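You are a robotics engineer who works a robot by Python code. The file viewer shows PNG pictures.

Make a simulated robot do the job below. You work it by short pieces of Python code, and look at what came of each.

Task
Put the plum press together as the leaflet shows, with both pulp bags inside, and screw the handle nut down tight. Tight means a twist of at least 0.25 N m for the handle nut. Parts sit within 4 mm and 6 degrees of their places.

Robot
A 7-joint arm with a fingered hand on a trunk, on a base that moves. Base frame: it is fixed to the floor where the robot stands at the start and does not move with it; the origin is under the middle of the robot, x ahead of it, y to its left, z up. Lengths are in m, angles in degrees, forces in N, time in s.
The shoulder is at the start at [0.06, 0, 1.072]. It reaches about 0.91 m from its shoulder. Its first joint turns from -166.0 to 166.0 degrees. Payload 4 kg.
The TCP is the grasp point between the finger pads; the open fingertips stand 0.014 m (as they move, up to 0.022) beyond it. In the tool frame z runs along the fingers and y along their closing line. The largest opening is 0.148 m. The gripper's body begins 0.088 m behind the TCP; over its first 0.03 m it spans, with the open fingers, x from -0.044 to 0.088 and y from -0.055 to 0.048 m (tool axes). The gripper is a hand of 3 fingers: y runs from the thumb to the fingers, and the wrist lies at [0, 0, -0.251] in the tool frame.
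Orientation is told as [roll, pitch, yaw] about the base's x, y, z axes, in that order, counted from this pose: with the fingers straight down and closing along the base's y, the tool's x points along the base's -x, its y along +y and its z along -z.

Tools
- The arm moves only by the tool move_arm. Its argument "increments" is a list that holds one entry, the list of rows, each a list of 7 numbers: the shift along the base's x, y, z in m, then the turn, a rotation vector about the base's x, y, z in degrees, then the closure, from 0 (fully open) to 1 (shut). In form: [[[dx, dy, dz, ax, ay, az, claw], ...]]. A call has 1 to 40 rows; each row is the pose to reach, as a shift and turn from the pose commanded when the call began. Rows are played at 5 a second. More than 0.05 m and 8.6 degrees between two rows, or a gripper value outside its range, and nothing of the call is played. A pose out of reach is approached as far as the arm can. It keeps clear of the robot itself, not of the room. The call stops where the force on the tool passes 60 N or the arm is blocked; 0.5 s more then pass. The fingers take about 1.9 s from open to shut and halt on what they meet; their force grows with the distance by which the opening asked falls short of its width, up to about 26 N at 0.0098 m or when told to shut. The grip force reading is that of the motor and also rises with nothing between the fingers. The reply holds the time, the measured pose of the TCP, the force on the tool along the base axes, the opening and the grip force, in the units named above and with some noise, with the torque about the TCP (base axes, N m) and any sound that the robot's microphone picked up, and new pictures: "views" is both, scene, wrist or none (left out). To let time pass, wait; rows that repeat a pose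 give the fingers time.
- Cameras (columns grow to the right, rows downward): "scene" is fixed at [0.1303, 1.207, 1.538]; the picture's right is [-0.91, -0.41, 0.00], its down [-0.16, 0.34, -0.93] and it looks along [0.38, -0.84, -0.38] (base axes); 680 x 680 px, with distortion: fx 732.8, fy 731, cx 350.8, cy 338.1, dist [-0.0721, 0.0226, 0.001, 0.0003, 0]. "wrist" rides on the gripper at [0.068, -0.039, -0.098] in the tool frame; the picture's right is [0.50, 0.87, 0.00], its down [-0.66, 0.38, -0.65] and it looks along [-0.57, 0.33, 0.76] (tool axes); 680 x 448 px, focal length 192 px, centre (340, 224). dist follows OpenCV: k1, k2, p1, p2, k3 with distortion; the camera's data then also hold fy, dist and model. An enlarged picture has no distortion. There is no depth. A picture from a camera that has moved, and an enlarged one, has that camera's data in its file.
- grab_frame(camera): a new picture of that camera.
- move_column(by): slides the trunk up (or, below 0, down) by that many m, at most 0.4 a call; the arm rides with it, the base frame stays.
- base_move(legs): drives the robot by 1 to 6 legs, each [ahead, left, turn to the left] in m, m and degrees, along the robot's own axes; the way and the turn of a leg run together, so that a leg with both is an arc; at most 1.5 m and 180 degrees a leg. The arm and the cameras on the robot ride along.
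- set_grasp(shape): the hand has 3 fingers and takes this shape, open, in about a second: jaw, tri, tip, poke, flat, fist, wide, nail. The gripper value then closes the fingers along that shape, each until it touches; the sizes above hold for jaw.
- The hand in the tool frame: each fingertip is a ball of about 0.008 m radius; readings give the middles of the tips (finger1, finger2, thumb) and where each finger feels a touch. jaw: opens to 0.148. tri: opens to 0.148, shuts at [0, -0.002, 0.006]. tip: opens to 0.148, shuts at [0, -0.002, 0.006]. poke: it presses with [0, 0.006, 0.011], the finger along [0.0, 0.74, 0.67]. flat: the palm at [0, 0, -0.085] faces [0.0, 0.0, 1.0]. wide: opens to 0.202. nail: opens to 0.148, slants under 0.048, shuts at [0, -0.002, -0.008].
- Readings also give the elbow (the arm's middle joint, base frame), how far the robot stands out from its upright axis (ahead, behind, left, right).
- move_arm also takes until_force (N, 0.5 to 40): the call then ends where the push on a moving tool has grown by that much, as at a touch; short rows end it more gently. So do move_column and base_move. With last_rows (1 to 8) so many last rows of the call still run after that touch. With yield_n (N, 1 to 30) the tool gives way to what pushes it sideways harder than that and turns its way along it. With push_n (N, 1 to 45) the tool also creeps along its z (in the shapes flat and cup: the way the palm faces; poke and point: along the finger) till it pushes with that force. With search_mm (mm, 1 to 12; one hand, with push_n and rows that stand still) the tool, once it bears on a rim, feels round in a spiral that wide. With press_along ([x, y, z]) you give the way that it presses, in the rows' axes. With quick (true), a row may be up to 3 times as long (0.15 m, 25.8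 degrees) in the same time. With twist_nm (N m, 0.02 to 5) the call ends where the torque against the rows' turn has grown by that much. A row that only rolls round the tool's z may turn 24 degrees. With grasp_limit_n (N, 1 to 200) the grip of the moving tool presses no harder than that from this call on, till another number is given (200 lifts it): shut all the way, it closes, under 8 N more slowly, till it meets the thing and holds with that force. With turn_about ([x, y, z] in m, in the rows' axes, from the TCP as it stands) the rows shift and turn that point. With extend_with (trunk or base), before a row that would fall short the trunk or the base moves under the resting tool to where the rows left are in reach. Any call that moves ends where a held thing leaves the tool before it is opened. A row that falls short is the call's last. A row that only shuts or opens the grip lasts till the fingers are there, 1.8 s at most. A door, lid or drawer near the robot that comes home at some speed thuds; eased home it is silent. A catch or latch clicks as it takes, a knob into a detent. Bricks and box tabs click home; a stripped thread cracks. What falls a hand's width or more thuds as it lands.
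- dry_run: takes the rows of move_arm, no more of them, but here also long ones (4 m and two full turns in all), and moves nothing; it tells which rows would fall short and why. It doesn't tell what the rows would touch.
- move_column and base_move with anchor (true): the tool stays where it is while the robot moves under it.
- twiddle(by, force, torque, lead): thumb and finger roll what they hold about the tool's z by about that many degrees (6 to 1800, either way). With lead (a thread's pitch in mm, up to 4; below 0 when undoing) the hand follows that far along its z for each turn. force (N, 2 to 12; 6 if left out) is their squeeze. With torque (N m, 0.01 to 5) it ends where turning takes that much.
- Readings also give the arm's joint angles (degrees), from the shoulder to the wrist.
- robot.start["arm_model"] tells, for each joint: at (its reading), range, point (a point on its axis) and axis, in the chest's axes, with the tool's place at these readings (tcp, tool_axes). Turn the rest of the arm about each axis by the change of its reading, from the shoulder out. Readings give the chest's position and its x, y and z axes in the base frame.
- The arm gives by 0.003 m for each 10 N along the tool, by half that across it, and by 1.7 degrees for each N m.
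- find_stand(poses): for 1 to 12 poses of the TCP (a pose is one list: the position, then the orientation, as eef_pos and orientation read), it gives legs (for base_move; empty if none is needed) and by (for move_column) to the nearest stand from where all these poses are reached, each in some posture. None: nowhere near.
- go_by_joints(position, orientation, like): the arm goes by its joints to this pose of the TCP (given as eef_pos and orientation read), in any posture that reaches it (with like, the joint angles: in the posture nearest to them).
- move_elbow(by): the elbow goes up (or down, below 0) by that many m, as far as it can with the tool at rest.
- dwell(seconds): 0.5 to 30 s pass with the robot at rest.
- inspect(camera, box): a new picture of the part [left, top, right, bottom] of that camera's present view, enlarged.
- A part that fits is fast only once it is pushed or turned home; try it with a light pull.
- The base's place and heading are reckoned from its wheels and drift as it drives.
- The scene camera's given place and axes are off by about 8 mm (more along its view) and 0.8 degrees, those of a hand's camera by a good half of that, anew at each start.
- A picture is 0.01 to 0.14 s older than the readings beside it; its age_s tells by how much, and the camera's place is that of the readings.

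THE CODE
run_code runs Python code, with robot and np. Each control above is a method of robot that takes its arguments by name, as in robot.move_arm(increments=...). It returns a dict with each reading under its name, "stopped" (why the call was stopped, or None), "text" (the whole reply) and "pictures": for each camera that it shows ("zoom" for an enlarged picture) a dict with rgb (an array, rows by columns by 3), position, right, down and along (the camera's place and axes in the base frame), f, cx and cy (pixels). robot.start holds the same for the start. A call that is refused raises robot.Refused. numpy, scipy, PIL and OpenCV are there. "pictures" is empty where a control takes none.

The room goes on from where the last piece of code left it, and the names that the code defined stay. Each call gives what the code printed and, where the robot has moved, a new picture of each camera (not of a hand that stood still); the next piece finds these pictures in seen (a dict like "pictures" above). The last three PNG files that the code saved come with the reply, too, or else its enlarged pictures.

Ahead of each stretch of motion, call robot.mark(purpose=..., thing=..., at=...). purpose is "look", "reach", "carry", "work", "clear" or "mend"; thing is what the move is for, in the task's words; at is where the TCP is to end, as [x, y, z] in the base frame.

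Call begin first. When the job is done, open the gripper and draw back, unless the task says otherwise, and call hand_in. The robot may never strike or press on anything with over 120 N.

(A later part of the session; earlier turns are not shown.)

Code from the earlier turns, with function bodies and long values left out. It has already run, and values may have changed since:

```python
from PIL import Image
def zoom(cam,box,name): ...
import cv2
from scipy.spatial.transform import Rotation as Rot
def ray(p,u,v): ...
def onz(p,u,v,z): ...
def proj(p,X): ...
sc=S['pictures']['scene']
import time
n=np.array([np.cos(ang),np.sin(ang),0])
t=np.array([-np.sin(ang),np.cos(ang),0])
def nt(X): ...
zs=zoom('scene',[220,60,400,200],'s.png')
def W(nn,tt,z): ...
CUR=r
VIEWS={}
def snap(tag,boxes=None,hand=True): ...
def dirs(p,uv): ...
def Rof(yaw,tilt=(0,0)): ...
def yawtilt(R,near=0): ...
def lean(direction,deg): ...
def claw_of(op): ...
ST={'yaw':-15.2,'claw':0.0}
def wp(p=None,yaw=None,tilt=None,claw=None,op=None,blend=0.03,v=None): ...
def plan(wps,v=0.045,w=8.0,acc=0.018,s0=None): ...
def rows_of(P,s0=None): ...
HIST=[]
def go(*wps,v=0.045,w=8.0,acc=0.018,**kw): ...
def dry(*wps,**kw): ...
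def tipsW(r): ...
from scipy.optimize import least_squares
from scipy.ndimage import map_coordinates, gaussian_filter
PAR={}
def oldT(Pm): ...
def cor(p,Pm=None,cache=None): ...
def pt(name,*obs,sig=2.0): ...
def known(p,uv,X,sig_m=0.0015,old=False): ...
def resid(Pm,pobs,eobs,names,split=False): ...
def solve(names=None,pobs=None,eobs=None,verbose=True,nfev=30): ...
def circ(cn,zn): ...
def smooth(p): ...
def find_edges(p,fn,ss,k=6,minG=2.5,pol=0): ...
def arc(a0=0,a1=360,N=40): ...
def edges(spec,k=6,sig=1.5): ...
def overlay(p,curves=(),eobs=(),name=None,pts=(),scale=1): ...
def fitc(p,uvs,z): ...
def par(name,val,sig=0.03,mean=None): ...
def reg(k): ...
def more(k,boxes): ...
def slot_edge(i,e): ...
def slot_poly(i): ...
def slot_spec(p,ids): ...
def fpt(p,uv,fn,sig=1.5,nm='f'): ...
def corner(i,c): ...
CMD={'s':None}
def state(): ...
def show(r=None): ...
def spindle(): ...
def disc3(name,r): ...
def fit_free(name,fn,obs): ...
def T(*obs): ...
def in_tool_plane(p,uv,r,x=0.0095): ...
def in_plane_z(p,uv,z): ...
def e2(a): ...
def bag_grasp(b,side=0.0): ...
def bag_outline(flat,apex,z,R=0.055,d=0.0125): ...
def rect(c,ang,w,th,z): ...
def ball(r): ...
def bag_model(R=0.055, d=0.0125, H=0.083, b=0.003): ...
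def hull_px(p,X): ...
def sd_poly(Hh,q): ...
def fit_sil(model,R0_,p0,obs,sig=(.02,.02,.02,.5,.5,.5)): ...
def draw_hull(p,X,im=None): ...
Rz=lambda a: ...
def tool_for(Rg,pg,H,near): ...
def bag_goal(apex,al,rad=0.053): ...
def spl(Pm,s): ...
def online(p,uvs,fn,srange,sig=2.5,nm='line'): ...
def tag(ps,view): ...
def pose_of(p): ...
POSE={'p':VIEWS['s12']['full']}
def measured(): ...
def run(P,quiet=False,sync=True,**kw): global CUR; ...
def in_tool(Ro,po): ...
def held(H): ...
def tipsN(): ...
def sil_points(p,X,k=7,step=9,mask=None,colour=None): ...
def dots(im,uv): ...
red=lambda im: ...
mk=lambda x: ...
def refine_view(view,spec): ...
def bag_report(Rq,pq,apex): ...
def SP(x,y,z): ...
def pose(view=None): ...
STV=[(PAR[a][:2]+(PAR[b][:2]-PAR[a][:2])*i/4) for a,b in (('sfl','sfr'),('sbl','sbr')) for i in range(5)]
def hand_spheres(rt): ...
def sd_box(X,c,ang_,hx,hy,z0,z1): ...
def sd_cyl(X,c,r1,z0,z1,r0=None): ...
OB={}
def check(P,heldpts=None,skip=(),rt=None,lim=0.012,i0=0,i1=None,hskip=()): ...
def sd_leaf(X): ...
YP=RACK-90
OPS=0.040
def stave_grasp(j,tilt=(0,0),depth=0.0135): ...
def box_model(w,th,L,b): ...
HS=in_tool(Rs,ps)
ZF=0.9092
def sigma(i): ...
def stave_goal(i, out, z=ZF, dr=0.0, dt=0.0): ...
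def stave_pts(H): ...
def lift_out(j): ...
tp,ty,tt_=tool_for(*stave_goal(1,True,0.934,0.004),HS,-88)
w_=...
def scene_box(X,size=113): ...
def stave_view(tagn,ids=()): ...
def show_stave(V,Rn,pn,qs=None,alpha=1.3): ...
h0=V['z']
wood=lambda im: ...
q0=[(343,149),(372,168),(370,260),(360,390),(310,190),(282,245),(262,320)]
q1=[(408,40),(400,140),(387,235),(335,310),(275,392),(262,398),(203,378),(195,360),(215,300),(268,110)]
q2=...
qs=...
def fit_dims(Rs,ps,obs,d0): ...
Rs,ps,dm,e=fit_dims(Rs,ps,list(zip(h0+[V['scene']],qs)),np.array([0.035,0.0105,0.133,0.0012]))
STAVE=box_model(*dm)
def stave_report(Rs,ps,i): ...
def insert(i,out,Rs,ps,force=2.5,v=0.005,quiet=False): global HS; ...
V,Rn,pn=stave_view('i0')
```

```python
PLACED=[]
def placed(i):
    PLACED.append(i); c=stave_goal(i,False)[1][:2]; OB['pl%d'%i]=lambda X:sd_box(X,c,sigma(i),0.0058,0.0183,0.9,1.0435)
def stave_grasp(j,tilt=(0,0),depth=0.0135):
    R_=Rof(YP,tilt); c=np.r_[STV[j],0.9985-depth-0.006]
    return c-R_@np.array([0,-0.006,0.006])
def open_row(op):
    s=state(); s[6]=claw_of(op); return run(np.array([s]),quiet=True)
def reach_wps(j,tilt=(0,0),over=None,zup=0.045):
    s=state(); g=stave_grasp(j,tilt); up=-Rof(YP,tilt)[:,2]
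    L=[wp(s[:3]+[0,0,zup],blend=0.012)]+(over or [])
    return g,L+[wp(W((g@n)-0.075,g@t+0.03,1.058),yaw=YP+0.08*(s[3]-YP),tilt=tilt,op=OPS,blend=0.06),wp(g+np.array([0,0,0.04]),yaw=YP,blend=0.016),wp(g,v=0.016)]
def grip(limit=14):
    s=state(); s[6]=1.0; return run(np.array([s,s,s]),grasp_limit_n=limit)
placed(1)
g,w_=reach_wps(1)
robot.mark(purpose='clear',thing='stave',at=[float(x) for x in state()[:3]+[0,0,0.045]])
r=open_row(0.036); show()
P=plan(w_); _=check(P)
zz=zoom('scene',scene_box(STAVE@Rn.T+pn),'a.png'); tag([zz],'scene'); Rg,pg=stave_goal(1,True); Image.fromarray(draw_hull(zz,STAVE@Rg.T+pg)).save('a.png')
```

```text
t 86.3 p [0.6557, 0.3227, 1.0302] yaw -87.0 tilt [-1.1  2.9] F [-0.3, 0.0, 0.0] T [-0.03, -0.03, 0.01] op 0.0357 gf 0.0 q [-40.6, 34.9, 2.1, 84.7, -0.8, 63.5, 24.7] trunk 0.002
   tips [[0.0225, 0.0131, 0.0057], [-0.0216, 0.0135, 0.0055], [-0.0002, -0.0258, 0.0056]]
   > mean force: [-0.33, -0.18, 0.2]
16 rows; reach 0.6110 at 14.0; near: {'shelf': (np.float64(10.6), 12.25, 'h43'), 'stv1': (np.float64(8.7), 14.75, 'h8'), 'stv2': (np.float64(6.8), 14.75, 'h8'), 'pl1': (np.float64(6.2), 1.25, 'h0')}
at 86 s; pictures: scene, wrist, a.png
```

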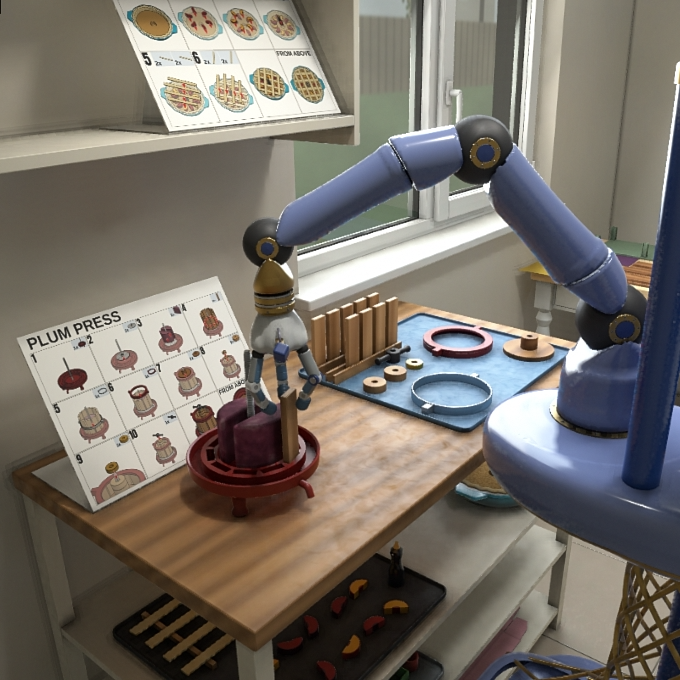

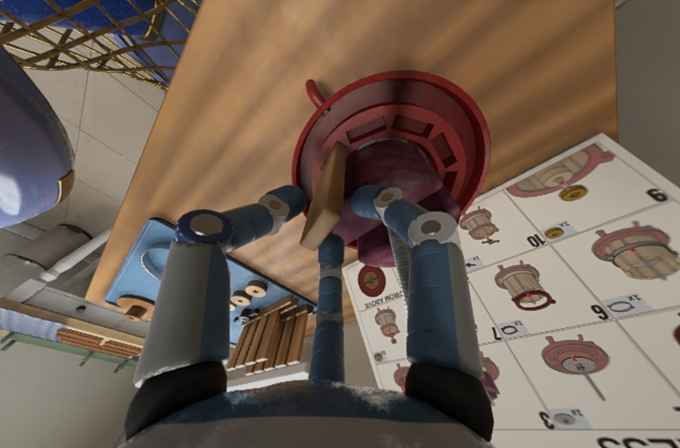

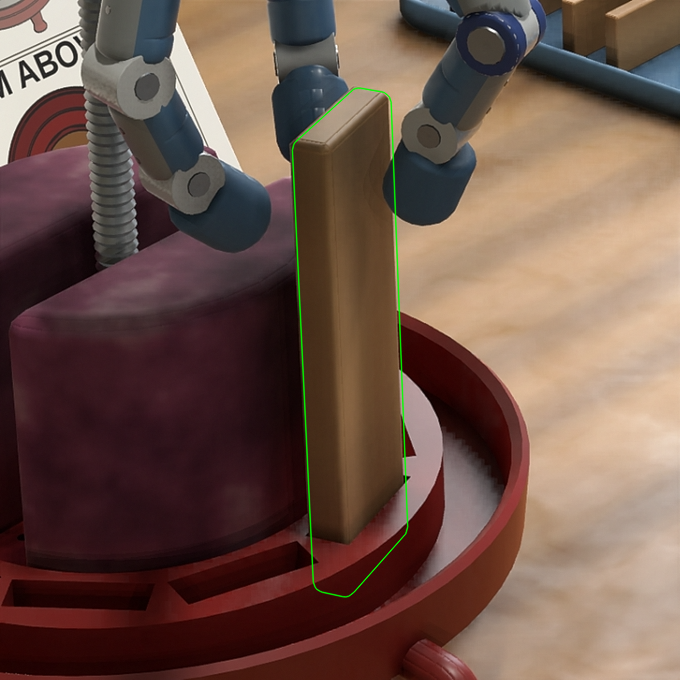

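```python
def onn(p,u,v,nn):
    o,d=ray(cor(p),u,v); return nt(o+(nn-o@n)/(d@n)*d)
print('table back',nt(onz(cor(sc),13,468,0.862)),nt(onz(cor(sc),300,343,0.862)))
for nn in (0.98,1.0):
    A=onn(zs,205,376,nn); o,d=ray(cor(zs),508,402); B=nt(o+(A[1]-o@t)/(d@t)*d); o,d=ray(cor(zs),506,326); C=nt(o+(A[1]-o@t)/(d@t)*d); print(nn,A,B,C)
```

```text
table back [0.9826 0.7334 0.862 ] [ 0.979  -0.0134  0.862 ]
0.98 [0.98   0.0462 1.3605] [0.756  0.0462 1.3611] [0.757  0.0462 1.3999]
1.0 [1.     0.026  1.3575] [0.7721 0.026  1.358 ] [0.7732 0.026  1.3975]
at 86 s; pictures: none, as the robot has not moved
```

```python
OB['shelf']=lambda X:np.minimum(sd_box(X,W(0.877,0.5,0)[:2],-14.6,0.125,0.48,1.393,1.8),sd_box(X,W(0.877,0.035,0)[:2],-14.6,0.125,0.03,1.355,1.8))
robot.mark(purpose='reach',thing='stave',at=[float(x) for x in g])
r=go(*w_,w=8.4)
r=grip()
HS0=(HS[0].copy(),HS[1].copy()); print(HS0)
def hover_pose(i,out,near,dr=0.003,z=0.935,H=None): return tool_for(*stave_goal(i,out,z,dr),H or HS0,near)
def PR(sig,rad,z): return np.r_[PAR['c_pr']+e2(sig)*rad,z]
del OB['stv1']
tp,ty,tt_=hover_pose(2,False,-232); s=state(); print(tp,ty,tt_)
w_=lift_out(1)+[wp(s[:3]+W(-0.07,0.02,0.065),blend=0.05),wp(PR(sigma(2)+8,0.125,1.068),yaw=ty+5,tilt=tt_,blend=0.04),wp(tp+[0,0,0.008],yaw=ty,blend=0.01),wp(tp)]
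P=plan(w_,w=8.4); _=check(P,stave_pts(HS0),rt=[.008,.008,.017],i0=2.5); dry(*w_,w=8.4)
```

```text
t 90.0 p [0.7557, -0.1424, 0.9848] yaw -104.1 tilt [-0.1  0.2] F [-0.4, 0.2, -0.4] T [0.0, 0.01, 0.0] op 0.0397 gf 0.1 q [4.0, 52.4, -7.5, 61.3, 6.2, 66.8, -12.1] trunk 0.002
   tips [[0.0245, 0.0139, 0.0055], [-0.0244, 0.0145, 0.0061], [0.0003, -0.0279, 0.0063]]
   cam-tcp [ 0.7541 -0.1422  0.9841] meas-cmd [-1.3  0.8 -0.9] [ 0.1 -0.2  0.1]
t 91.9 p [0.7556, -0.1424, 0.9848] yaw -104.1 tilt [-0.1  0.2] F [-0.3, 0.5, 0.1] T [0.03, 0.02, 0.01] op 0.014 gf 14.0 q [4.0, 52.3, -7.5, 61.3, 6.2, 66.7, -12.1] trunk 0.002
   tips [[0.0056, 0.0057, 0.0045], [-0.0052, 0.0058, 0.0038], [0.0008, -0.0159, 0.0054]]
   > mean force: [-0.14, 0.04, 0.18]
   > touch: [[0.004, 0.0019, 0.0042], [-0.0046, 0.0037, 0.003], [0.0008, -0.0112, 0.0065]]
   cam-tcp [ 0.754  -0.1421  0.9842] meas-cmd [-0.6  0.4 -0.2] [ 0.1 -0.1  0.1]
(array([[-0.0136,  0.9996, -0.0245],
       [ 0.9983,  0.0122, -0.0576],
       [-0.0572, -0.0253, -0.998 ]]), array([0.003 , 0.002 , 0.1209]))
[0.6574 0.279  1.0558] -231.03778337750123 [ 3.1688 -1.6818]
20 rows; reach 0.5921 at 2.5; near: {'bags': (np.float64(10.0), 20.0, 'held'), 'base': (np.float64(7.5), 20.0, 'held'), 'pl1': (np.float64(7.2), 20.0, 'held')}
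20 rows
every row is in reach
fingertips at the last pose, as now bent (base frame): [[0.658, 0.269, 1.051], [0.651, 0.278, 1.053], [0.672, 0.288, 1.051]]
at 92 s; pictures: scene, wrist
```

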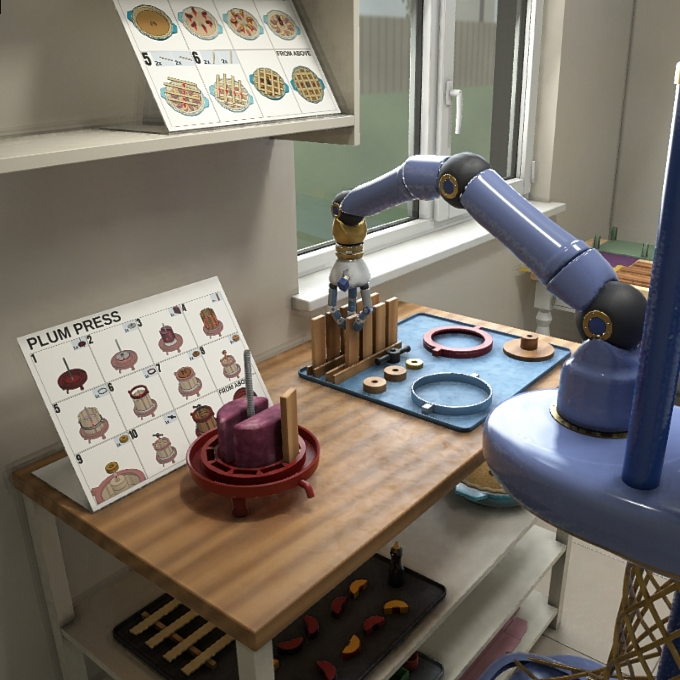

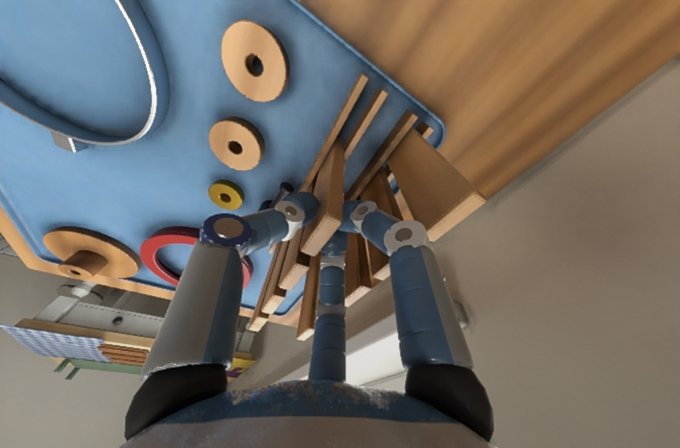

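```python
robot.mark(purpose='carry',thing='stave',at=[float(x) for x in tp-[0,0,0.026]])
r=go(*w_,w=8.4)
def tip_r(): return np.linalg.norm(np.array(CUR['fingertips'])[:,:2],axis=1)
def vis(p,X,extra=(),skip=(),margin=0.0008):
    o=cor(p)['position']; Rt,Pt=pose(); Hs=hand_spheres(tip_r())[:24]; C=Hs[:,:3]@Rt.T+Pt; ok=np.ones(len(X),bool)
    d=o-X; L=np.linalg.norm(d,axis=1); d=d/L[:,None]
    for c,rad in zip(C,Hs[:,3]):
        tt=np.clip(((c-X)*d).sum(1),0,L); ok&=np.linalg.norm(X+d*tt[:,None]-c,axis=1)>rad+0.0015
    ss=np.arange(0.003,0.26,0.002); Y=(X[:,None]+d[:,None]*np.minimum(ss[None,:,None],L[:,None,None])).reshape(-1,3)
    fs=[f for k,f in OB.items() if (k in('bags','spindle') or k.startswith('pl')) and k not in skip]+list(extra)
    for f in fs: ok&=f(Y).reshape(len(X),-1).min(1)>margin
    return ok
def sd_held(Rn,pn):
    def f(X):
        q=np.abs((X-pn)@Rn-[0,0,0.067])-[0.006,0.0185,0.067]; return np.linalg.norm(np.maximum(q,0),axis=1)+np.minimum(q.max(1),0)
    return f
def press_spec(p,extra=()):
    spec=[(p,slot_edge(i,e),np.linspace(.2,.8,5 if e%2==0 else 3),'slot') for i in range(10) if i not in PLACED for e in range(4)]+[(p,circ('c_pr','pr_ro'),arc(N=90),'ro')]
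    out=[]
    for p_,fn,ss,nm in spec:
        ok=vis(p,fn(PAR,ss),extra,margin=0.002)
        if ok.sum()>=3: out.append((p_,fn,ss[ok],nm))
    return out
def sil3(p,X,step=8):
    uv=proj(cor(p),X); ix=cv2.convexHull(uv.astype(np.float32),returnPoints=False)[:,0]; ix=np.r_[ix,ix[0]]; Hh=uv[ix]
    dep=(X[ix]-cor(p)['position'])@cor(p)['along']
    L=np.r_[0,np.cumsum(np.linalg.norm(np.diff(Hh,axis=0),axis=1))]; ss=np.arange(0,L[-1],step); iz=np.interp(ss,L,1/dep)
    return np.stack([np.interp(ss,L,Hh[:,k]) for k in range(2)],1),np.stack([np.interp(ss,L,X[ix][:,k]/dep)/iz for k in range(3)],1)
def sil_auto(p,X,k,colour,step=8,zmin=0.928,skip=()):
    uv,X3=sil3(p,X,step); ok=vis(p,X3,skip=skip)&(X3[:,2]>zmin); bad=uv[~ok]
    return sil_points(p,X,k=k,step=step,colour=colour,mask=(lambda u_,v_:len(bad) and np.min(np.abs(bad-[u_,v_]).sum(1))<1))
def measure_stave(tagn,i,H=None,scene=True,ks=(12,6,3)):
    global HS
    HS=H or HS0; V,Rn,pn=stave_view(tagn); Z=V['z']
    zs_=more(tagn,[(225,40,455,190)])[0]
    refine_view(tagn,press_spec(zs_,[sd_held(Rn,pn)]))
    Rt,Pt=pose(tagn); Rs,ps=Rt@HS[0],Rt@HS[1]+Pt
    cen=np.array([0,0,0.115])
    for k in ks:
        X=STAVE@Rs.T+ps; qs=[sil_auto(Z[0],X,k,wood),sil_auto(Z[1],X,int(k*1.4),wood),sil_auto(V['scene'],X,k,None,10) if scene else np.zeros((0,2))]
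        ob=[(p,q) for p,q in zip(Z[:2]+[V['scene']],qs) if len(q)]
        Rs,pc,e=fit_sil(STAVE-cen,Rs,ps+Rs@cen,ob,sig=(.002,.002,.002,.05,.05,.08)); ps=pc-Rs@cen
    print([len(q) for q in qs],'median err px',np.median(np.abs(e))); stave_report(Rs,ps,i); show_stave(V,Rs,ps,qs)
    Hh=in_tool(Rs,ps); print('in hand',np.round(Hh[1]*1000,1),np.round(np.degrees(Rot.from_matrix(Hh[0]@HS0[0].T).as_rotvec()),1))
    return Rs,ps
Rs,ps=measure_stave('h1',2)
```

```text
t 96.6 p [0.6586, 0.2772, 1.0575] yaw -231.0 tilt [ 3.2 -1.7] F [-0.1, 0.7, 0.2] T [0.0, -0.01, -0.04] op 0.0129 gf 13.9 q [-55.6, 28.2, -26.1, 94.2, 17.2, 58.6, 149.5] trunk 0.002
   tips [[0.0056, 0.0057, 0.0045], [-0.0063, 0.006, 0.0036], [0.0004, -0.017, 0.0063]]
   > touch: [-, -, [0.0001, -0.0119, 0.0057]]
   cam-tcp [0.6589 0.2772 1.0568] meas-cmd [ 1.5 -1.9  1. ] [-0.   0.1 -0. ]
view h1 [-1.2  1.3  0.2] 47 edges, rms 0.2
[38, 49, 50] median err px 0.6
slot 2 bottom off (radial, tangential, height) mm [ 2.   1.8 31. ] lean (radial,tang.) deg [0.1 0. ] yaw 0.3
in hand [  2.5   0.9 116.8] [-0.   0.  -0.3]
at 97 s; pictures: scene, wrist, a.png, b.png
```

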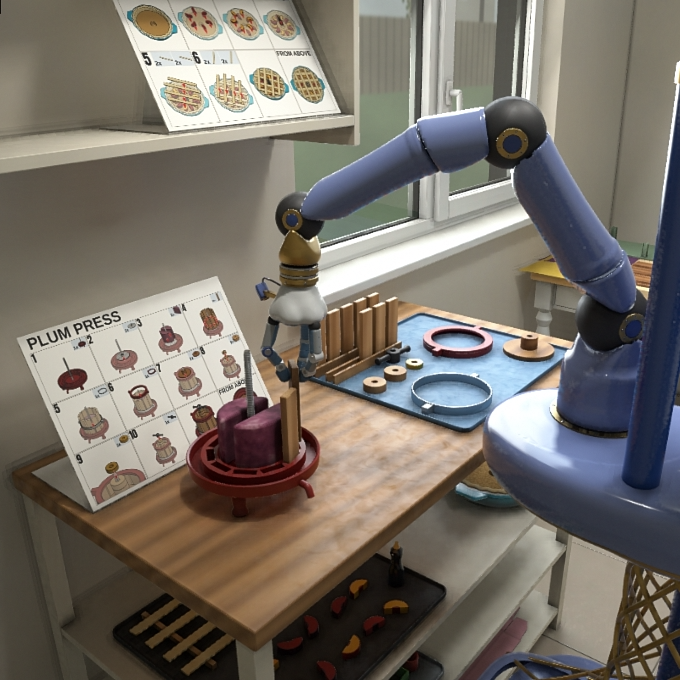

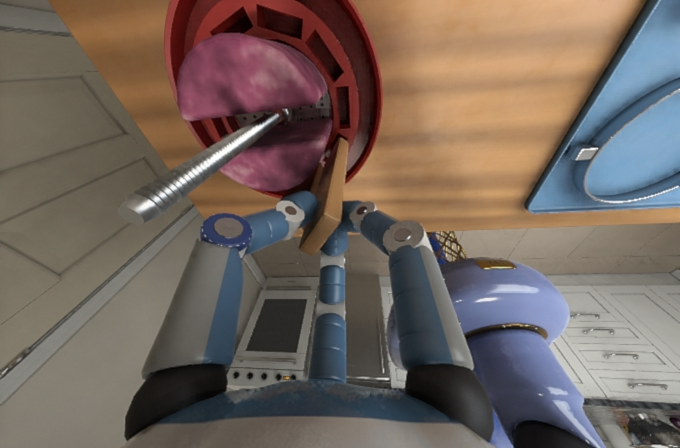

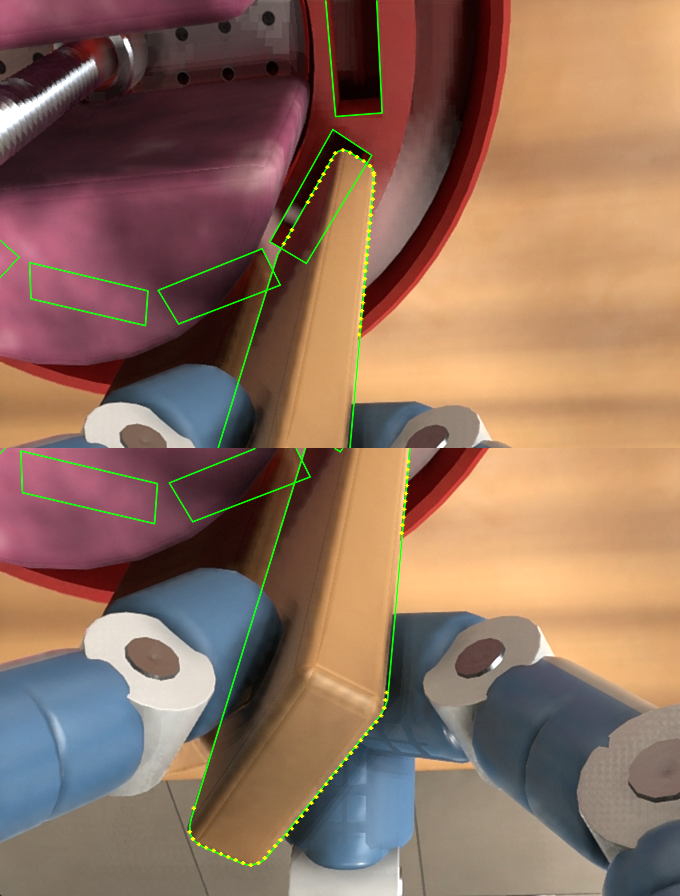

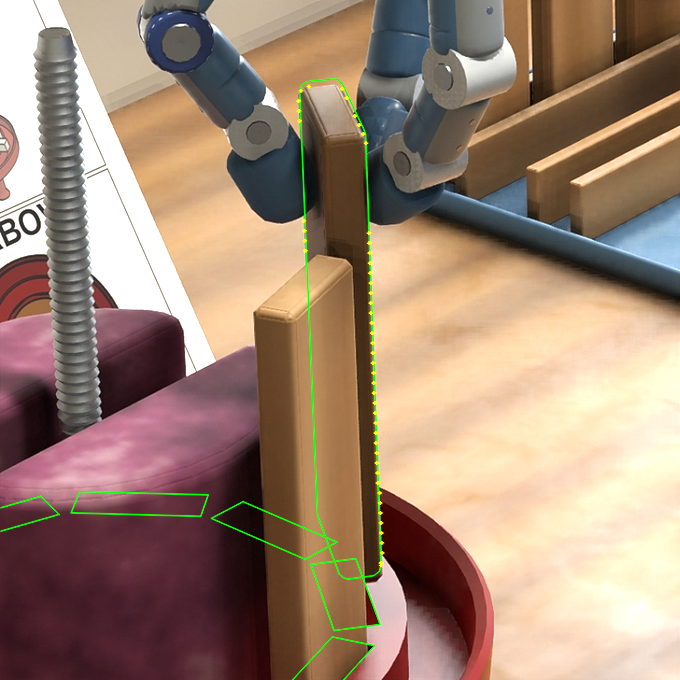

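```python
r=insert(2,False,Rs,ps)
```

```text
t 98.7 p [0.6611, 0.2796, 1.0268] yaw -231.0 tilt [ 3.2 -1.7] F [0.7, 0.1, -0.4] T [-0.03, 0.01, 0.01] op 0.0133 gf 13.6 q [-55.1, 30.9, -25.1, 95.6, 18.7, 54.7, 148.6] trunk 0.002
   tips [[0.0058, 0.0061, 0.0026], [-0.0056, 0.0068, 0.0031], [0.0004, -0.017, 0.0063]]
   > touch: [-, -, [-0.0004, -0.0122, 0.006]]
   > stopped in row 7: the force on the tool changed by as much as was asked; the commanded pose now lies on the row's line, as far along as the tool got
   cam-tcp [0.6605 0.2823 1.0275] meas-cmd [1.1 2.3 4.7] [ 0.3 -0.   0. ]
slot 2 bottom off (radial, tangential, height) mm [-2.3 -1.1  1.7] lean (radial,tang.) deg [-0. -0.] yaw 0.3
at 99 s; pictures: scene, wrist
```

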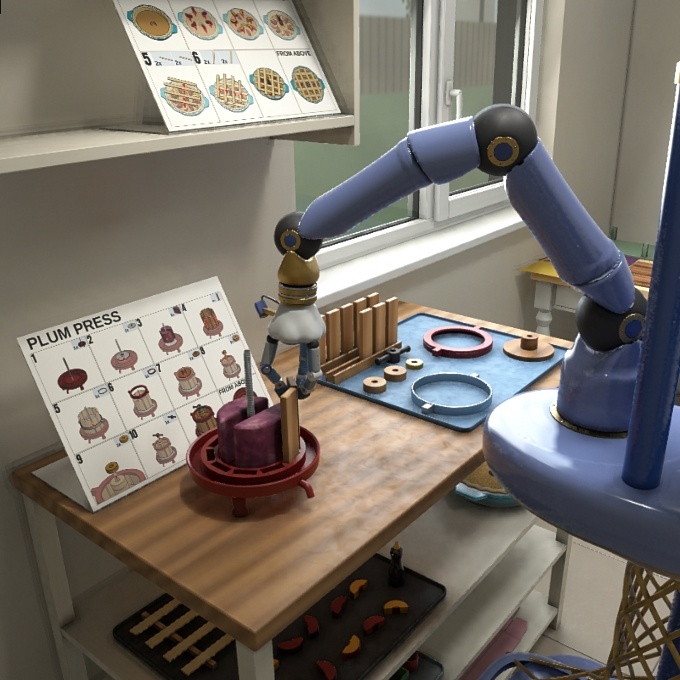

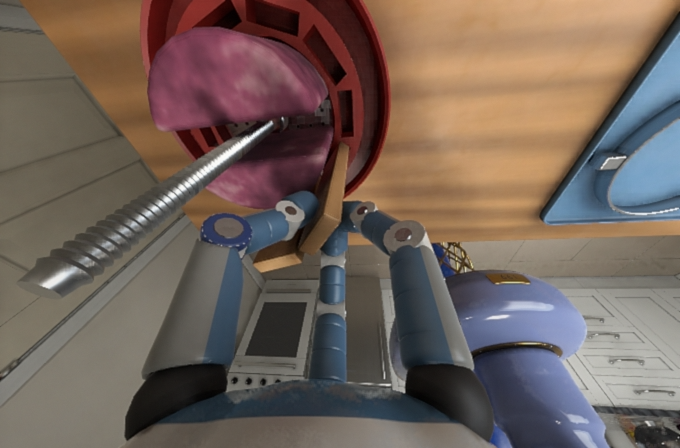

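```python
def fetch(j,tilt=(0,0),over=None,zup=0.045,op=0.032,minclear=0.0015):
    g,w_=reach_wps(j,tilt,over,zup)
    s0=state(); s0[6]=claw_of(op); keep=CMD['s'].copy(); CMD['s']=s0
    P=plan(w_,w=8.4); rc,best=check(P); txt=robot.dry_run(increments=[rows_of(P[:40])])['text']; CMD['s']=keep
    if rc>0.661 or min(v[0] for v in best.values())<minclear or not txt.startswith('every row'): print('NOT RUN',txt); return None
    robot.mark(purpose='clear',thing='stave',at=[float(x) for x in state()[:3]+[0,0,zup]])
    open_row(op); print('opened',CUR['opening'],CUR['wrist_force'],CUR['stopped'])
    robot.mark(purpose='reach',thing='stave',at=[float(x) for x in g])
    r=go(*w_,w=8.4)
    if r['stopped']: return None
    r=grip(); del OB['stv%d'%j]; return r
def carry(j,i,out,near,vias,H=None,minclear=0.003,**kw):
    H=H or HS0; tp,ty,tt_=hover_pose(i,out,near,H=H,**kw); s=state()
    w_=vias(s,tp,ty,tt_); P=plan(w_,w=8.4); rc,best=check(P,stave_pts(H),rt=[.008,.008,.017],i0=0,hskip=('rail2','rail7','tray')); _,b2=check(P,stave_pts(H),rt=[.008,.008,.017],i0=3,lim=-1)
    txt=robot.dry_run(increments=[rows_of(P[:40])])['text']
    if rc>0.661 or min(v[0] for v in list(best.values())+list(b2.values()))<minclear or not txt.startswith('every row'): print('NOT RUN',txt,{k:v for k,v in b2.items() if v[0]<0.006}); return None
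    robot.mark(purpose='carry',thing='stave',at=[float(x) for x in tp-[0,0,0.026]])
    return go(*w_,w=8.4)
def low_via(i,side=8,rad=0.125):
    return lambda s,tp,ty,tt_: lift_out(0)+[wp(s[:3]+W(-0.07,0.02,0.065),blend=0.05),wp(PR(sigma(i)+side,rad,tp[2]+0.013),yaw=ty+0.03*(s[3]-ty),tilt=tt_,blend=0.04),wp(tp+[0,0,0.008],yaw=ty,blend=0.01),wp(tp)]
HS0=(HS0[0],np.array([0.0027,0.0014,0.119]))
placed(2)
if fetch(2) and carry(2,3,False,-196,low_via(3,0)): Rs,ps=measure_stave('h2',3)
```

```text
20 rows; reach 0.6204 at 18.0; near: {'spindle': (np.float64(2.7), 0.0, 'h20'), 'stv2': (np.float64(8.7), 18.75, 'h8'), 'stv3': (np.float64(6.8), 18.75, 'h8'), 'pl1': (np.float64(6.6), 0.0, 'h8'), 'pl2': (np.float64(2.1), 0.0, 'h0')}
opened 0.0317 [0.0, 0.0, 0.2] None
t 104.4 p [0.7459, -0.1923, 0.9855] yaw -104.6 tilt [ 0.1 -0.1] F [0.2, -0.9, 0.8] T [0.01, 0.0, 0.0] op 0.0394 gf 0.2 q [9.4, 55.1, -6.9, 56.0, 6.3, 69.2, -16.2] trunk 0.002
   tips [[0.0235, 0.0147, 0.0062], [-0.0234, 0.0134, 0.0064], [-0.0005, -0.0275, 0.0057]]
   cam-tcp [ 0.7452 -0.1926  0.9844] meas-cmd [ 1.7 -2.  -0.6] [-0.3  0.2 -0.1]
t 106.3 p [0.7457, -0.1922, 0.9857] yaw -104.7 tilt [ 0.2 -0.1] F [-0.5, 0.0, 0.6] T [0.02, 0.03, -0.01] op 0.0135 gf 13.7 q [9.4, 55.1, -7.0, 56.1, 6.3, 69.2, -16.1] trunk 0.002
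   tips [[0.0056, 0.0073, 0.0031], [-0.0055, 0.0064, 0.0044], [-0.0003, -0.0161, 0.0059]]
   > mean force: [-0.1, 0.1, 0.08]
   > touch: [[0.0039, 0.0027, 0.0042], [-0.0032, 0.0034, 0.0046], [-0.0007, -0.0108, 0.0056]]
   cam-tcp [ 0.745  -0.1925  0.9845] meas-cmd [ 0.5 -0.7 -0.1] [-0.1  0.1 -0. ]
16 rows; reach 0.6199 at 1.0; near: {'bags': (np.float64(10.0), 16.0, 'held'), 'base': (np.float64(7.5), 16.0, 'held'), 'stv3': (np.float64(6.3), 0.0, 'h10'), 'pl2': (np.float64(7.2), 16.0, 'held')}
16 rows; reach 0.5896 at 3.0; near: {}
t 110.0 p [0.6952, 0.2529, 1.0538] yaw -195.1 tilt [3.6 0.8] F [-0.2, 0.0, -0.4] T [0.01, 0.0, 0.0] op 0.0124 gf 13.8 q [-45.0, 33.8, -19.8, 84.5, 16.2, 64.1, 111.0] trunk 0.002
   tips [[0.0058, 0.0064, 0.0028], [-0.0051, 0.0065, 0.0039], [-0.0003, -0.0161, 0.0059]]
   > touch: [[0.0027, 0.0026, 0.0038], [-0.0031, 0.0028, 0.0039], [-0.0003, -0.0112, 0.0062]]
   cam-tcp [0.6962 0.2546 1.0539] meas-cmd [-1.3  2.8 -0.1] [-0.   0.   0.2]
view h2 [-0.9 -0.  -0.1] 46 edges, rms 0.19
[32, 46, 26] median err px 1.35
slot 3 bottom off (radial, tangential, height) mm [-1.  -6.  26.1] lean (radial,tang.) deg [1.1 2.9] yaw -2.5
in hand [ -0.8  -0.4 118.9] [ 1.2 -2.5  2.6]
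at 110 s; pictures: scene, wrist, a.png, b.png
```

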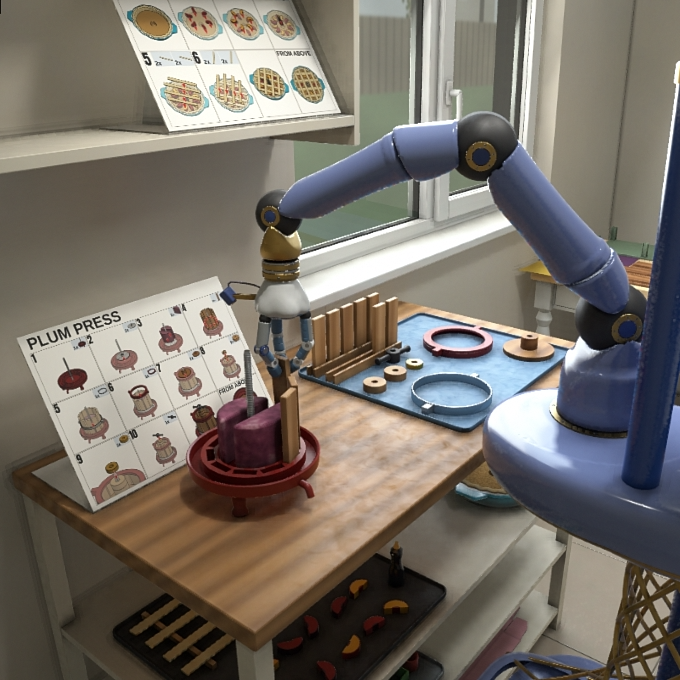

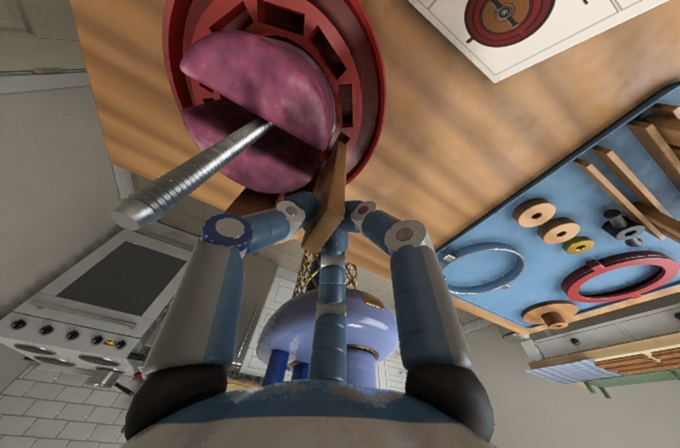

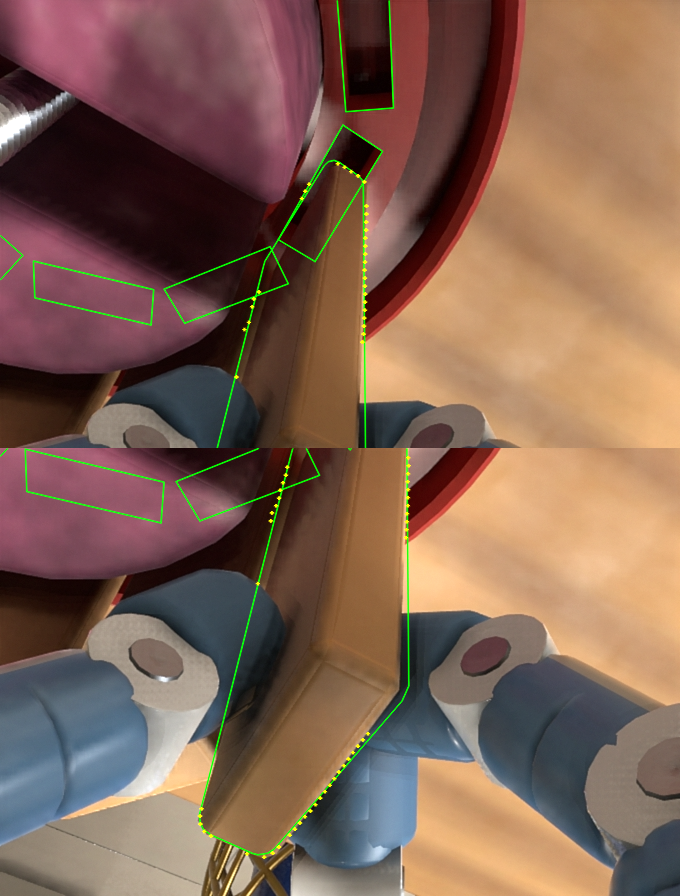

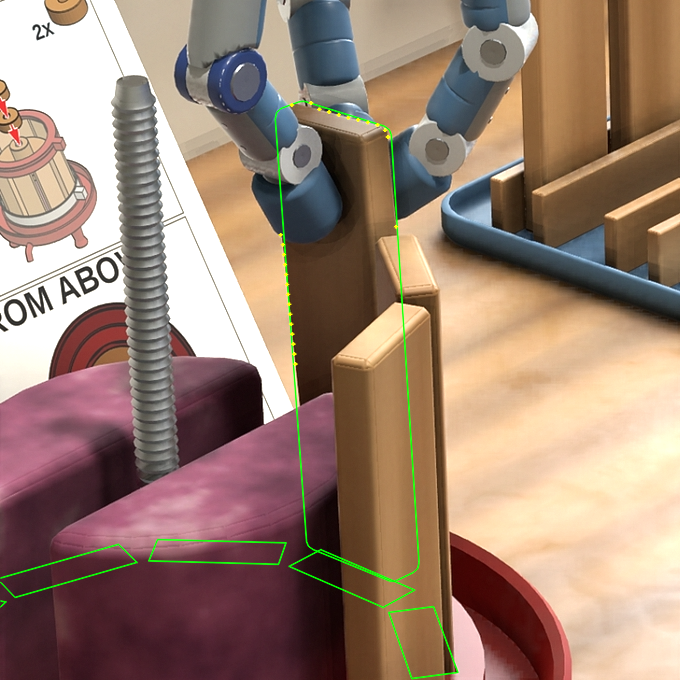

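```python
def grads(p,sg):
    key='_gr%g'%sg
    if key not in p:
        g=np.sqrt(p['rgb'].astype(np.float32))*16; p[key]=np.concatenate([gaussian_filter(g,(sg,sg,0),order=(0,1,0)),gaussian_filter(g,(sg,sg,0),order=(1,0,0))],-1)*sg*2.5
    return p[key]
def contour_fit(model,Rs,ps,pics,cen,spread=(.002,.002,.002,.035,.035,.05),zmin=0.928,seed=0,skip=(),rounds=((4,1.0,4),(2.2,0.4,4),(1.2,0.15,4),(0.9,0.05,3)),cap=14):
    rng=np.random.default_rng(seed); spread=np.array(spread)
    for sg,sc_,its in rounds:
        data=[]
        for p in pics:
            uv,X3=sil3(p,model@Rs.T+ps,7); d=np.roll(uv,-1,0)-np.roll(uv,1,0); nr=np.c_[-d[:,1],d[:,0]]; nr/=np.linalg.norm(nr,axis=1)[:,None]+1e-9
            H,Wd=p['rgb'].shape[:2]; ok=vis(p,X3,skip=skip)&(X3[:,2]>zmin)&(uv[:,0]>12)&(uv[:,0]<Wd-12)&(uv[:,1]>12)&(uv[:,1]<H-12)
            data.append((cor(p),grads(p,sg),X3[ok]-(ps+Rs@cen),nr[ok]))
        c0=ps+Rs@cen
        def score(xs):
            Rm=Rot.from_rotvec(xs[:,3:]).as_matrix(); tot=0
            for q,G,Xl,nr in data:
                if not len(Xl): continue
                uv=proj(q,(np.einsum('kij,nj->kni',Rm,Xl)+c0+xs[:,None,:3]).reshape(-1,3)).reshape(len(xs),-1,2).astype(np.float32)
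                g=np.stack([cv2.remap(np.ascontiguousarray(G[:,:,c]),uv[...,0],uv[...,1],cv2.INTER_LINEAR) for c in range(6)],-1)
                e=np.linalg.norm(g[...,:3]*nr[None,:,:1]+g[...,3:]*nr[None,:,1:],axis=-1)/np.sqrt(3); tot=tot+(cap*np.log1p(e/cap*2)/2).sum(1)
            return tot
        mu=np.zeros(6); C=np.diag((spread*sc_)**2)
        for it in range(its):
            xs=rng.multivariate_normal(mu,C,2500); sco=score(xs); el=xs[np.argsort(-sco)[:60]]; mu=el.mean(0); C=np.cov(el.T)*1.5+np.diag((spread*0.003)**2)
        Rs=Rot.from_rotvec(mu[3:]).as_matrix()@Rs; ps=c0+mu[:3]-Rs@cen
    return Rs,ps,float(score(mu[None])[0]),[len(d[2]) for d in data]
def fit_stave(tagn,i,scene=True,**kw):
    V=VIEWS[tagn]; Rt,Pt=pose(tagn); res=[]
    for seed in (0,1,2):
        res.append(contour_fit(STAVE,Rt@HS[0],Rt@HS[1]+Pt,V['z'][:2]+([V['scene']] if scene else []),np.array([0,0,0.115]),seed=seed,**kw)); print(round(res[-1][2]),res[-1][3],end=' '); stave_report(res[-1][0],res[-1][1],i)
    Rs,ps=max(res,key=lambda r:r[2])[:2]; X=STAVE@Rs.T+ps; ims=[]
    for p in V['z'][:2]+[V['scene']]:
        im=overlay(p,[slot_poly(i)]); uv,X3=sil3(p,X,9); ims.append(cv2.convertScaleAbs(im,alpha=1.3)); 
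        for u_,v_ in uv: cv2.circle(ims[-1],(int(u_*16),int(v_*16)),14,(0,255,255),-1,cv2.LINE_AA,4)
    Image.fromarray(np.hstack([np.vstack([ims[0][:,150:500],ims[1][:,150:500]]),np.vstack([ims[2][:,150:550],np.zeros((216,400,3),np.uint8)])])).save('a.png')
    Hh=in_tool(Rs,ps); print('in hand',np.round(Hh[1]*1000,1),np.round(np.degrees(Rot.from_matrix(Hh[0]@HS0[0].T).as_rotvec()),1))
    return Rs,ps
t0=time.time(); Rs,ps=fit_stave('h2',3); print(time.time()-t0)
```

```text
2112 [69, 90, 37] slot 3 bottom off (radial, tangential, height) mm [ 1.5 -6.2 26.7] lean (radial,tang.) deg [-0.2  3. ] yaw 0.7
2110 [69, 90, 37] slot 3 bottom off (radial, tangential, height) mm [ 1.5 -6.2 26.7] lean (radial,tang.) deg [-0.2  3. ] yaw 0.7
2109 [69, 90, 37] slot 3 bottom off (radial, tangential, height) mm [ 1.5 -6.3 26.8] lean (radial,tang.) deg [-0.2  3. ] yaw 0.7
in hand [ -1.    2.1 118.1] [-0.1 -2.8 -0.5]
15.508254528045654
at 110 s; pictures: a.png
```

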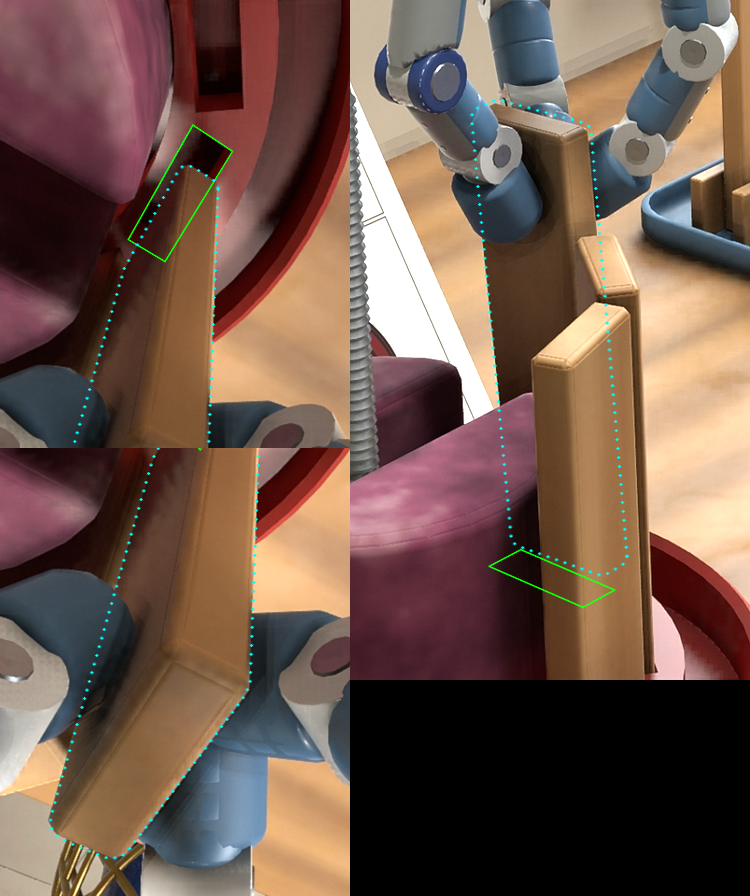

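```python
r=insert(3,False,Rs,ps)
def measure_stave(tagn,i,H=None,scene=True,**kw):
    global HS
    HS=H or HS0; V,Rn,pn=stave_view(tagn); zs_=more(tagn,[(225,40,455,190)])[0]
    V['spec']=press_spec(zs_,[sd_held(Rn,pn)]); refine_view(tagn,V['spec'])
    return fit_stave(tagn,i,scene,**kw)
```

```text
t 112.0 p [0.697, 0.2534, 1.0267] yaw -195.3 tilt [ 3.1 -2.3] F [-0.4, -0.7, 2.2] T [0.05, 0.01, 0.0] op 0.0125 gf 14.1 q [-46.1, 33.8, -19.8, 89.5, 16.1, 56.3, 111.2] trunk 0.002
   tips [[0.0058, 0.0064, 0.0028], [-0.0051, 0.0065, 0.0039], [-0.0003, -0.0161, 0.0059]]
   > touch: [-, -, [-0.0001, -0.0114, 0.0064]]
   > stopped in row 6: the force on the tool changed by as much as was asked; the commanded pose now lies on the row's line, as far along as the tool got
   cam-tcp [0.6971 0.2534 1.0274] meas-cmd [ 0.6 -2.3  3.2] [ 0.3  0.1 -0. ]
slot 3 bottom off (radial, tangential, height) mm [1.9 1.1 0.2] lean (radial,tang.) deg [ 0.1 -0. ] yaw 0.3
at 112 s; pictures: scene, wrist
```

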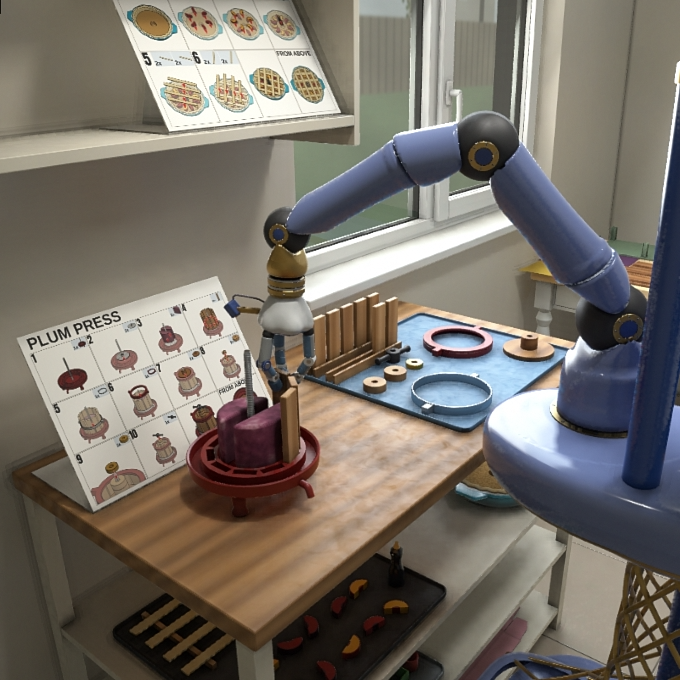

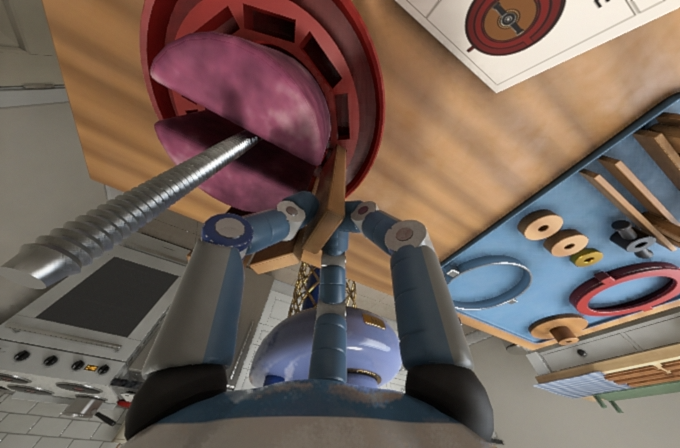

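```python
def meas_avg():
    m=measured(); m[:3]=(m[:3]+np.array(CUR['eef_pos']))/2; return m
def run(P,quiet=False,sync=0.3,**kw):
    global CUR
    while len(P):
        part,P=P[:40],P[40:]; s0=state()
        r=robot.move_arm(increments=[rows_of(part)],views='none' if len(P) else 'wrist',**kw); CUR=r; ST['yaw']=part[-1][3]; ST['claw']=part[-1][6]; HIST.append(r)
        CMD['s']=part[-1].copy()
        if r['stopped']: break
    POSE['p']=(r['pictures'] or robot.grab_frame(camera='wrist')['pictures'])['wrist']
    m=meas_avg()
    if r['stopped'] and "row's line" in r['stopped']:
        Q=np.vstack([s0,part]); Q=np.vstack([np.linspace(Q[i],Q[i+1],40) for i in range(len(part))]); wv=np.array([1,1,1,.001,.001,.001,0])
        CMD['s']=Q[np.argmin((((Q-m)*wv)**2).sum(1))].copy(); CMD['s'][6]=ST['claw']
    elif r['stopped'] or any(k in kw for k in ('push_n','yield_n','search_mm')): CMD['s']=m.copy()
    e=m-CMD['s']
    if np.linalg.norm(e[:3])>0.005: CMD['s']=m
    elif np.linalg.norm(part[-1][:3]-s0[:3])>0.02: CMD['s'][:6]+=sync*e[:6]
    if not quiet: show(r); print('   tcp',m[:3],'meas-cmd',np.round(e[:3]*1000,1),np.round(e[3:6],1))
    return r
def set_from_view(tagn):
    Rt,Pt=pose(tagn); y,tl=yawtilt(Rt,ST['yaw']); CMD['s']=np.r_[Pt,y,tl,ST['claw']]; return Rt,Pt
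def held_cmd(H):
    s=state(); Rt=Rof(s[3],s[4:6]); return Rt@H[0],Rt@H[1]+s[:3]
def insert(tagn,i,out,Rs,ps,force=2.5,v=0.005):
    global HS
    Rt,Pt=set_from_view(tagn); HS=(Rt.T@Rs,Rt.T@(ps-Pt))
    top=max(0.9305,min(ps[2]-0.002,0.932))
    t1,ty,tt_=tool_for(*stave_goal(i,out,top),HS,ST['yaw']); t2=t1+[0,0,ZF-0.003-top]
    r=go(wp(t1,yaw=ty,tilt=tt_,blend=0.001),wp(t2),v=v,until_force=force)
    Rn,pn=held_cmd(HS); stave_report(Rn,pn,i); return pn[2]<ZF+0.004
def hover_pose(i,out,near,dr=0.004,dt=0.002,z=0.935,H=None): return tool_for(*stave_goal(i,out,z,dr,dt),H or HS0,near)
HS0=(Rot.from_rotvec(np.radians([0,-0.8,-0.2])).as_matrix()@HS0[0],np.array([0.0015,0.0016,0.119]))
CMD['s']=meas_avg()
placed(3)
if fetch(3) and carry(3,4,False,-160,low_via(4,-5)): Rs,ps=measure_stave('h3',4)
```

```text
16 rows; reach 0.6334 at 14.0; near: {'spindle': (np.float64(6.5), 0.0, 'h20'), 'stv3': (np.float64(8.7), 14.75, 'h8'), 'stv4': (np.float64(6.8), 14.75, 'h8'), 'pl2': (np.float64(9.7), 0.0, 'h8'), 'pl3': (np.float64(3.3), 1.25, 'h16')}
opened 0.0318 [0.7, 0.2, 0.5] None
t 117.2 p [0.7298, -0.2386, 0.9858] yaw -104.3 tilt [0.  0.1] F [-0.7, -0.3, 0.2] T [0.0, 0.01, 0.0] op 0.0393 gf 0.0 q [13.6, 57.5, -7.7, 51.2, 6.9, 71.7, -20.7] trunk 0.002
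   tips [[0.0242, 0.0142, 0.0062], [-0.024, 0.0138, 0.0061], [-0.0007, -0.0282, 0.0059]]
   tcp [ 0.7296 -0.2379  0.9857] meas-cmd [-1.9  0.3  0.7] [-0.1  0.  -0.1]
t 118.9 p [0.73, -0.2385, 0.9859] yaw -104.3 tilt [0. 0.] F [0.0, -0.5, 0.5] T [0.04, 0.02, -0.03] op 0.0144 gf 13.6 q [13.6, 57.5, -7.7, 51.3, 7.0, 71.6, -20.7] trunk 0.002
   tips [[0.0074, 0.0073, 0.0045], [-0.0079, 0.0069, 0.0027], [0.0001, -0.0164, 0.0063]]
   > mean force: [0.0, -0.04, 0.26]
   > touch: [[0.0061, 0.0008, 0.005], [-0.0076, 0.0004, 0.0048], [-0.0003, -0.011, 0.0055]]
   tcp [ 0.7298 -0.2378  0.9858] meas-cmd [-1.1  0.3  0.6] [-0.1 -0.  -0.1]
15 rows; reach 0.6306 at 1.0; near: {'bags': (np.float64(11.0), 15.0, 'held'), 'base': (np.float64(7.5), 15.0, 'held'), 'stv4': (np.float64(5.6), 0.0, 'h10'), 'pl3': (np.float64(9.4), 15.0, 'held')}
15 rows; reach 0.5995 at 3.0; near: {}
t 122.5 p [0.7485, 0.2543, 1.0523] yaw -159.3 tilt [3.  1.4] F [-0.4, -0.7, -0.1] T [0.01, -0.04, 0.02] op 0.0131 gf 13.7 q [-38.3, 43.3, -14.6, 67.0, 13.8, 72.0, 77.3] trunk 0.002
   tips [[0.0047, 0.0052, 0.0039], [-0.0061, 0.0063, 0.003], [0.0001, -0.0164, 0.0063]]
   > touch: [[0.0017, 0.0038, 0.0035], -, [-0.0002, -0.011, 0.006]]
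   tcp [0.7486 0.2542 1.0521] meas-cmd [ 1.   0.6 -1.8] [-0.1 -0.1 -0.3]
view h3 [-0.9 -0.3  0.2] 47 edges, rms 0.3
2348 [71, 90, 46] slot 4 bottom off (radial, tangential, height) mm [ 5.4  3.3 24.6] lean (radial,tang.) deg [-0.6 -0.7] yaw -0.8
2348 [71, 90, 46] slot 4 bottom off (radial, tangential, height) mm [ 5.4  3.3 24.6] lean (radial,tang.) deg [-0.6 -0.7] yaw -0.8
2348 [71, 90, 46] slot 4 bottom off (radial, tangential, height) mm [ 5.4  3.3 24.6] lean (radial,tang.) deg [-0.6 -0.7] yaw -0.8
in hand [  0.9   2.7 118.1] [-0.4  0.5  0.6]
at 122 s; pictures: scene, wrist, a.png
```

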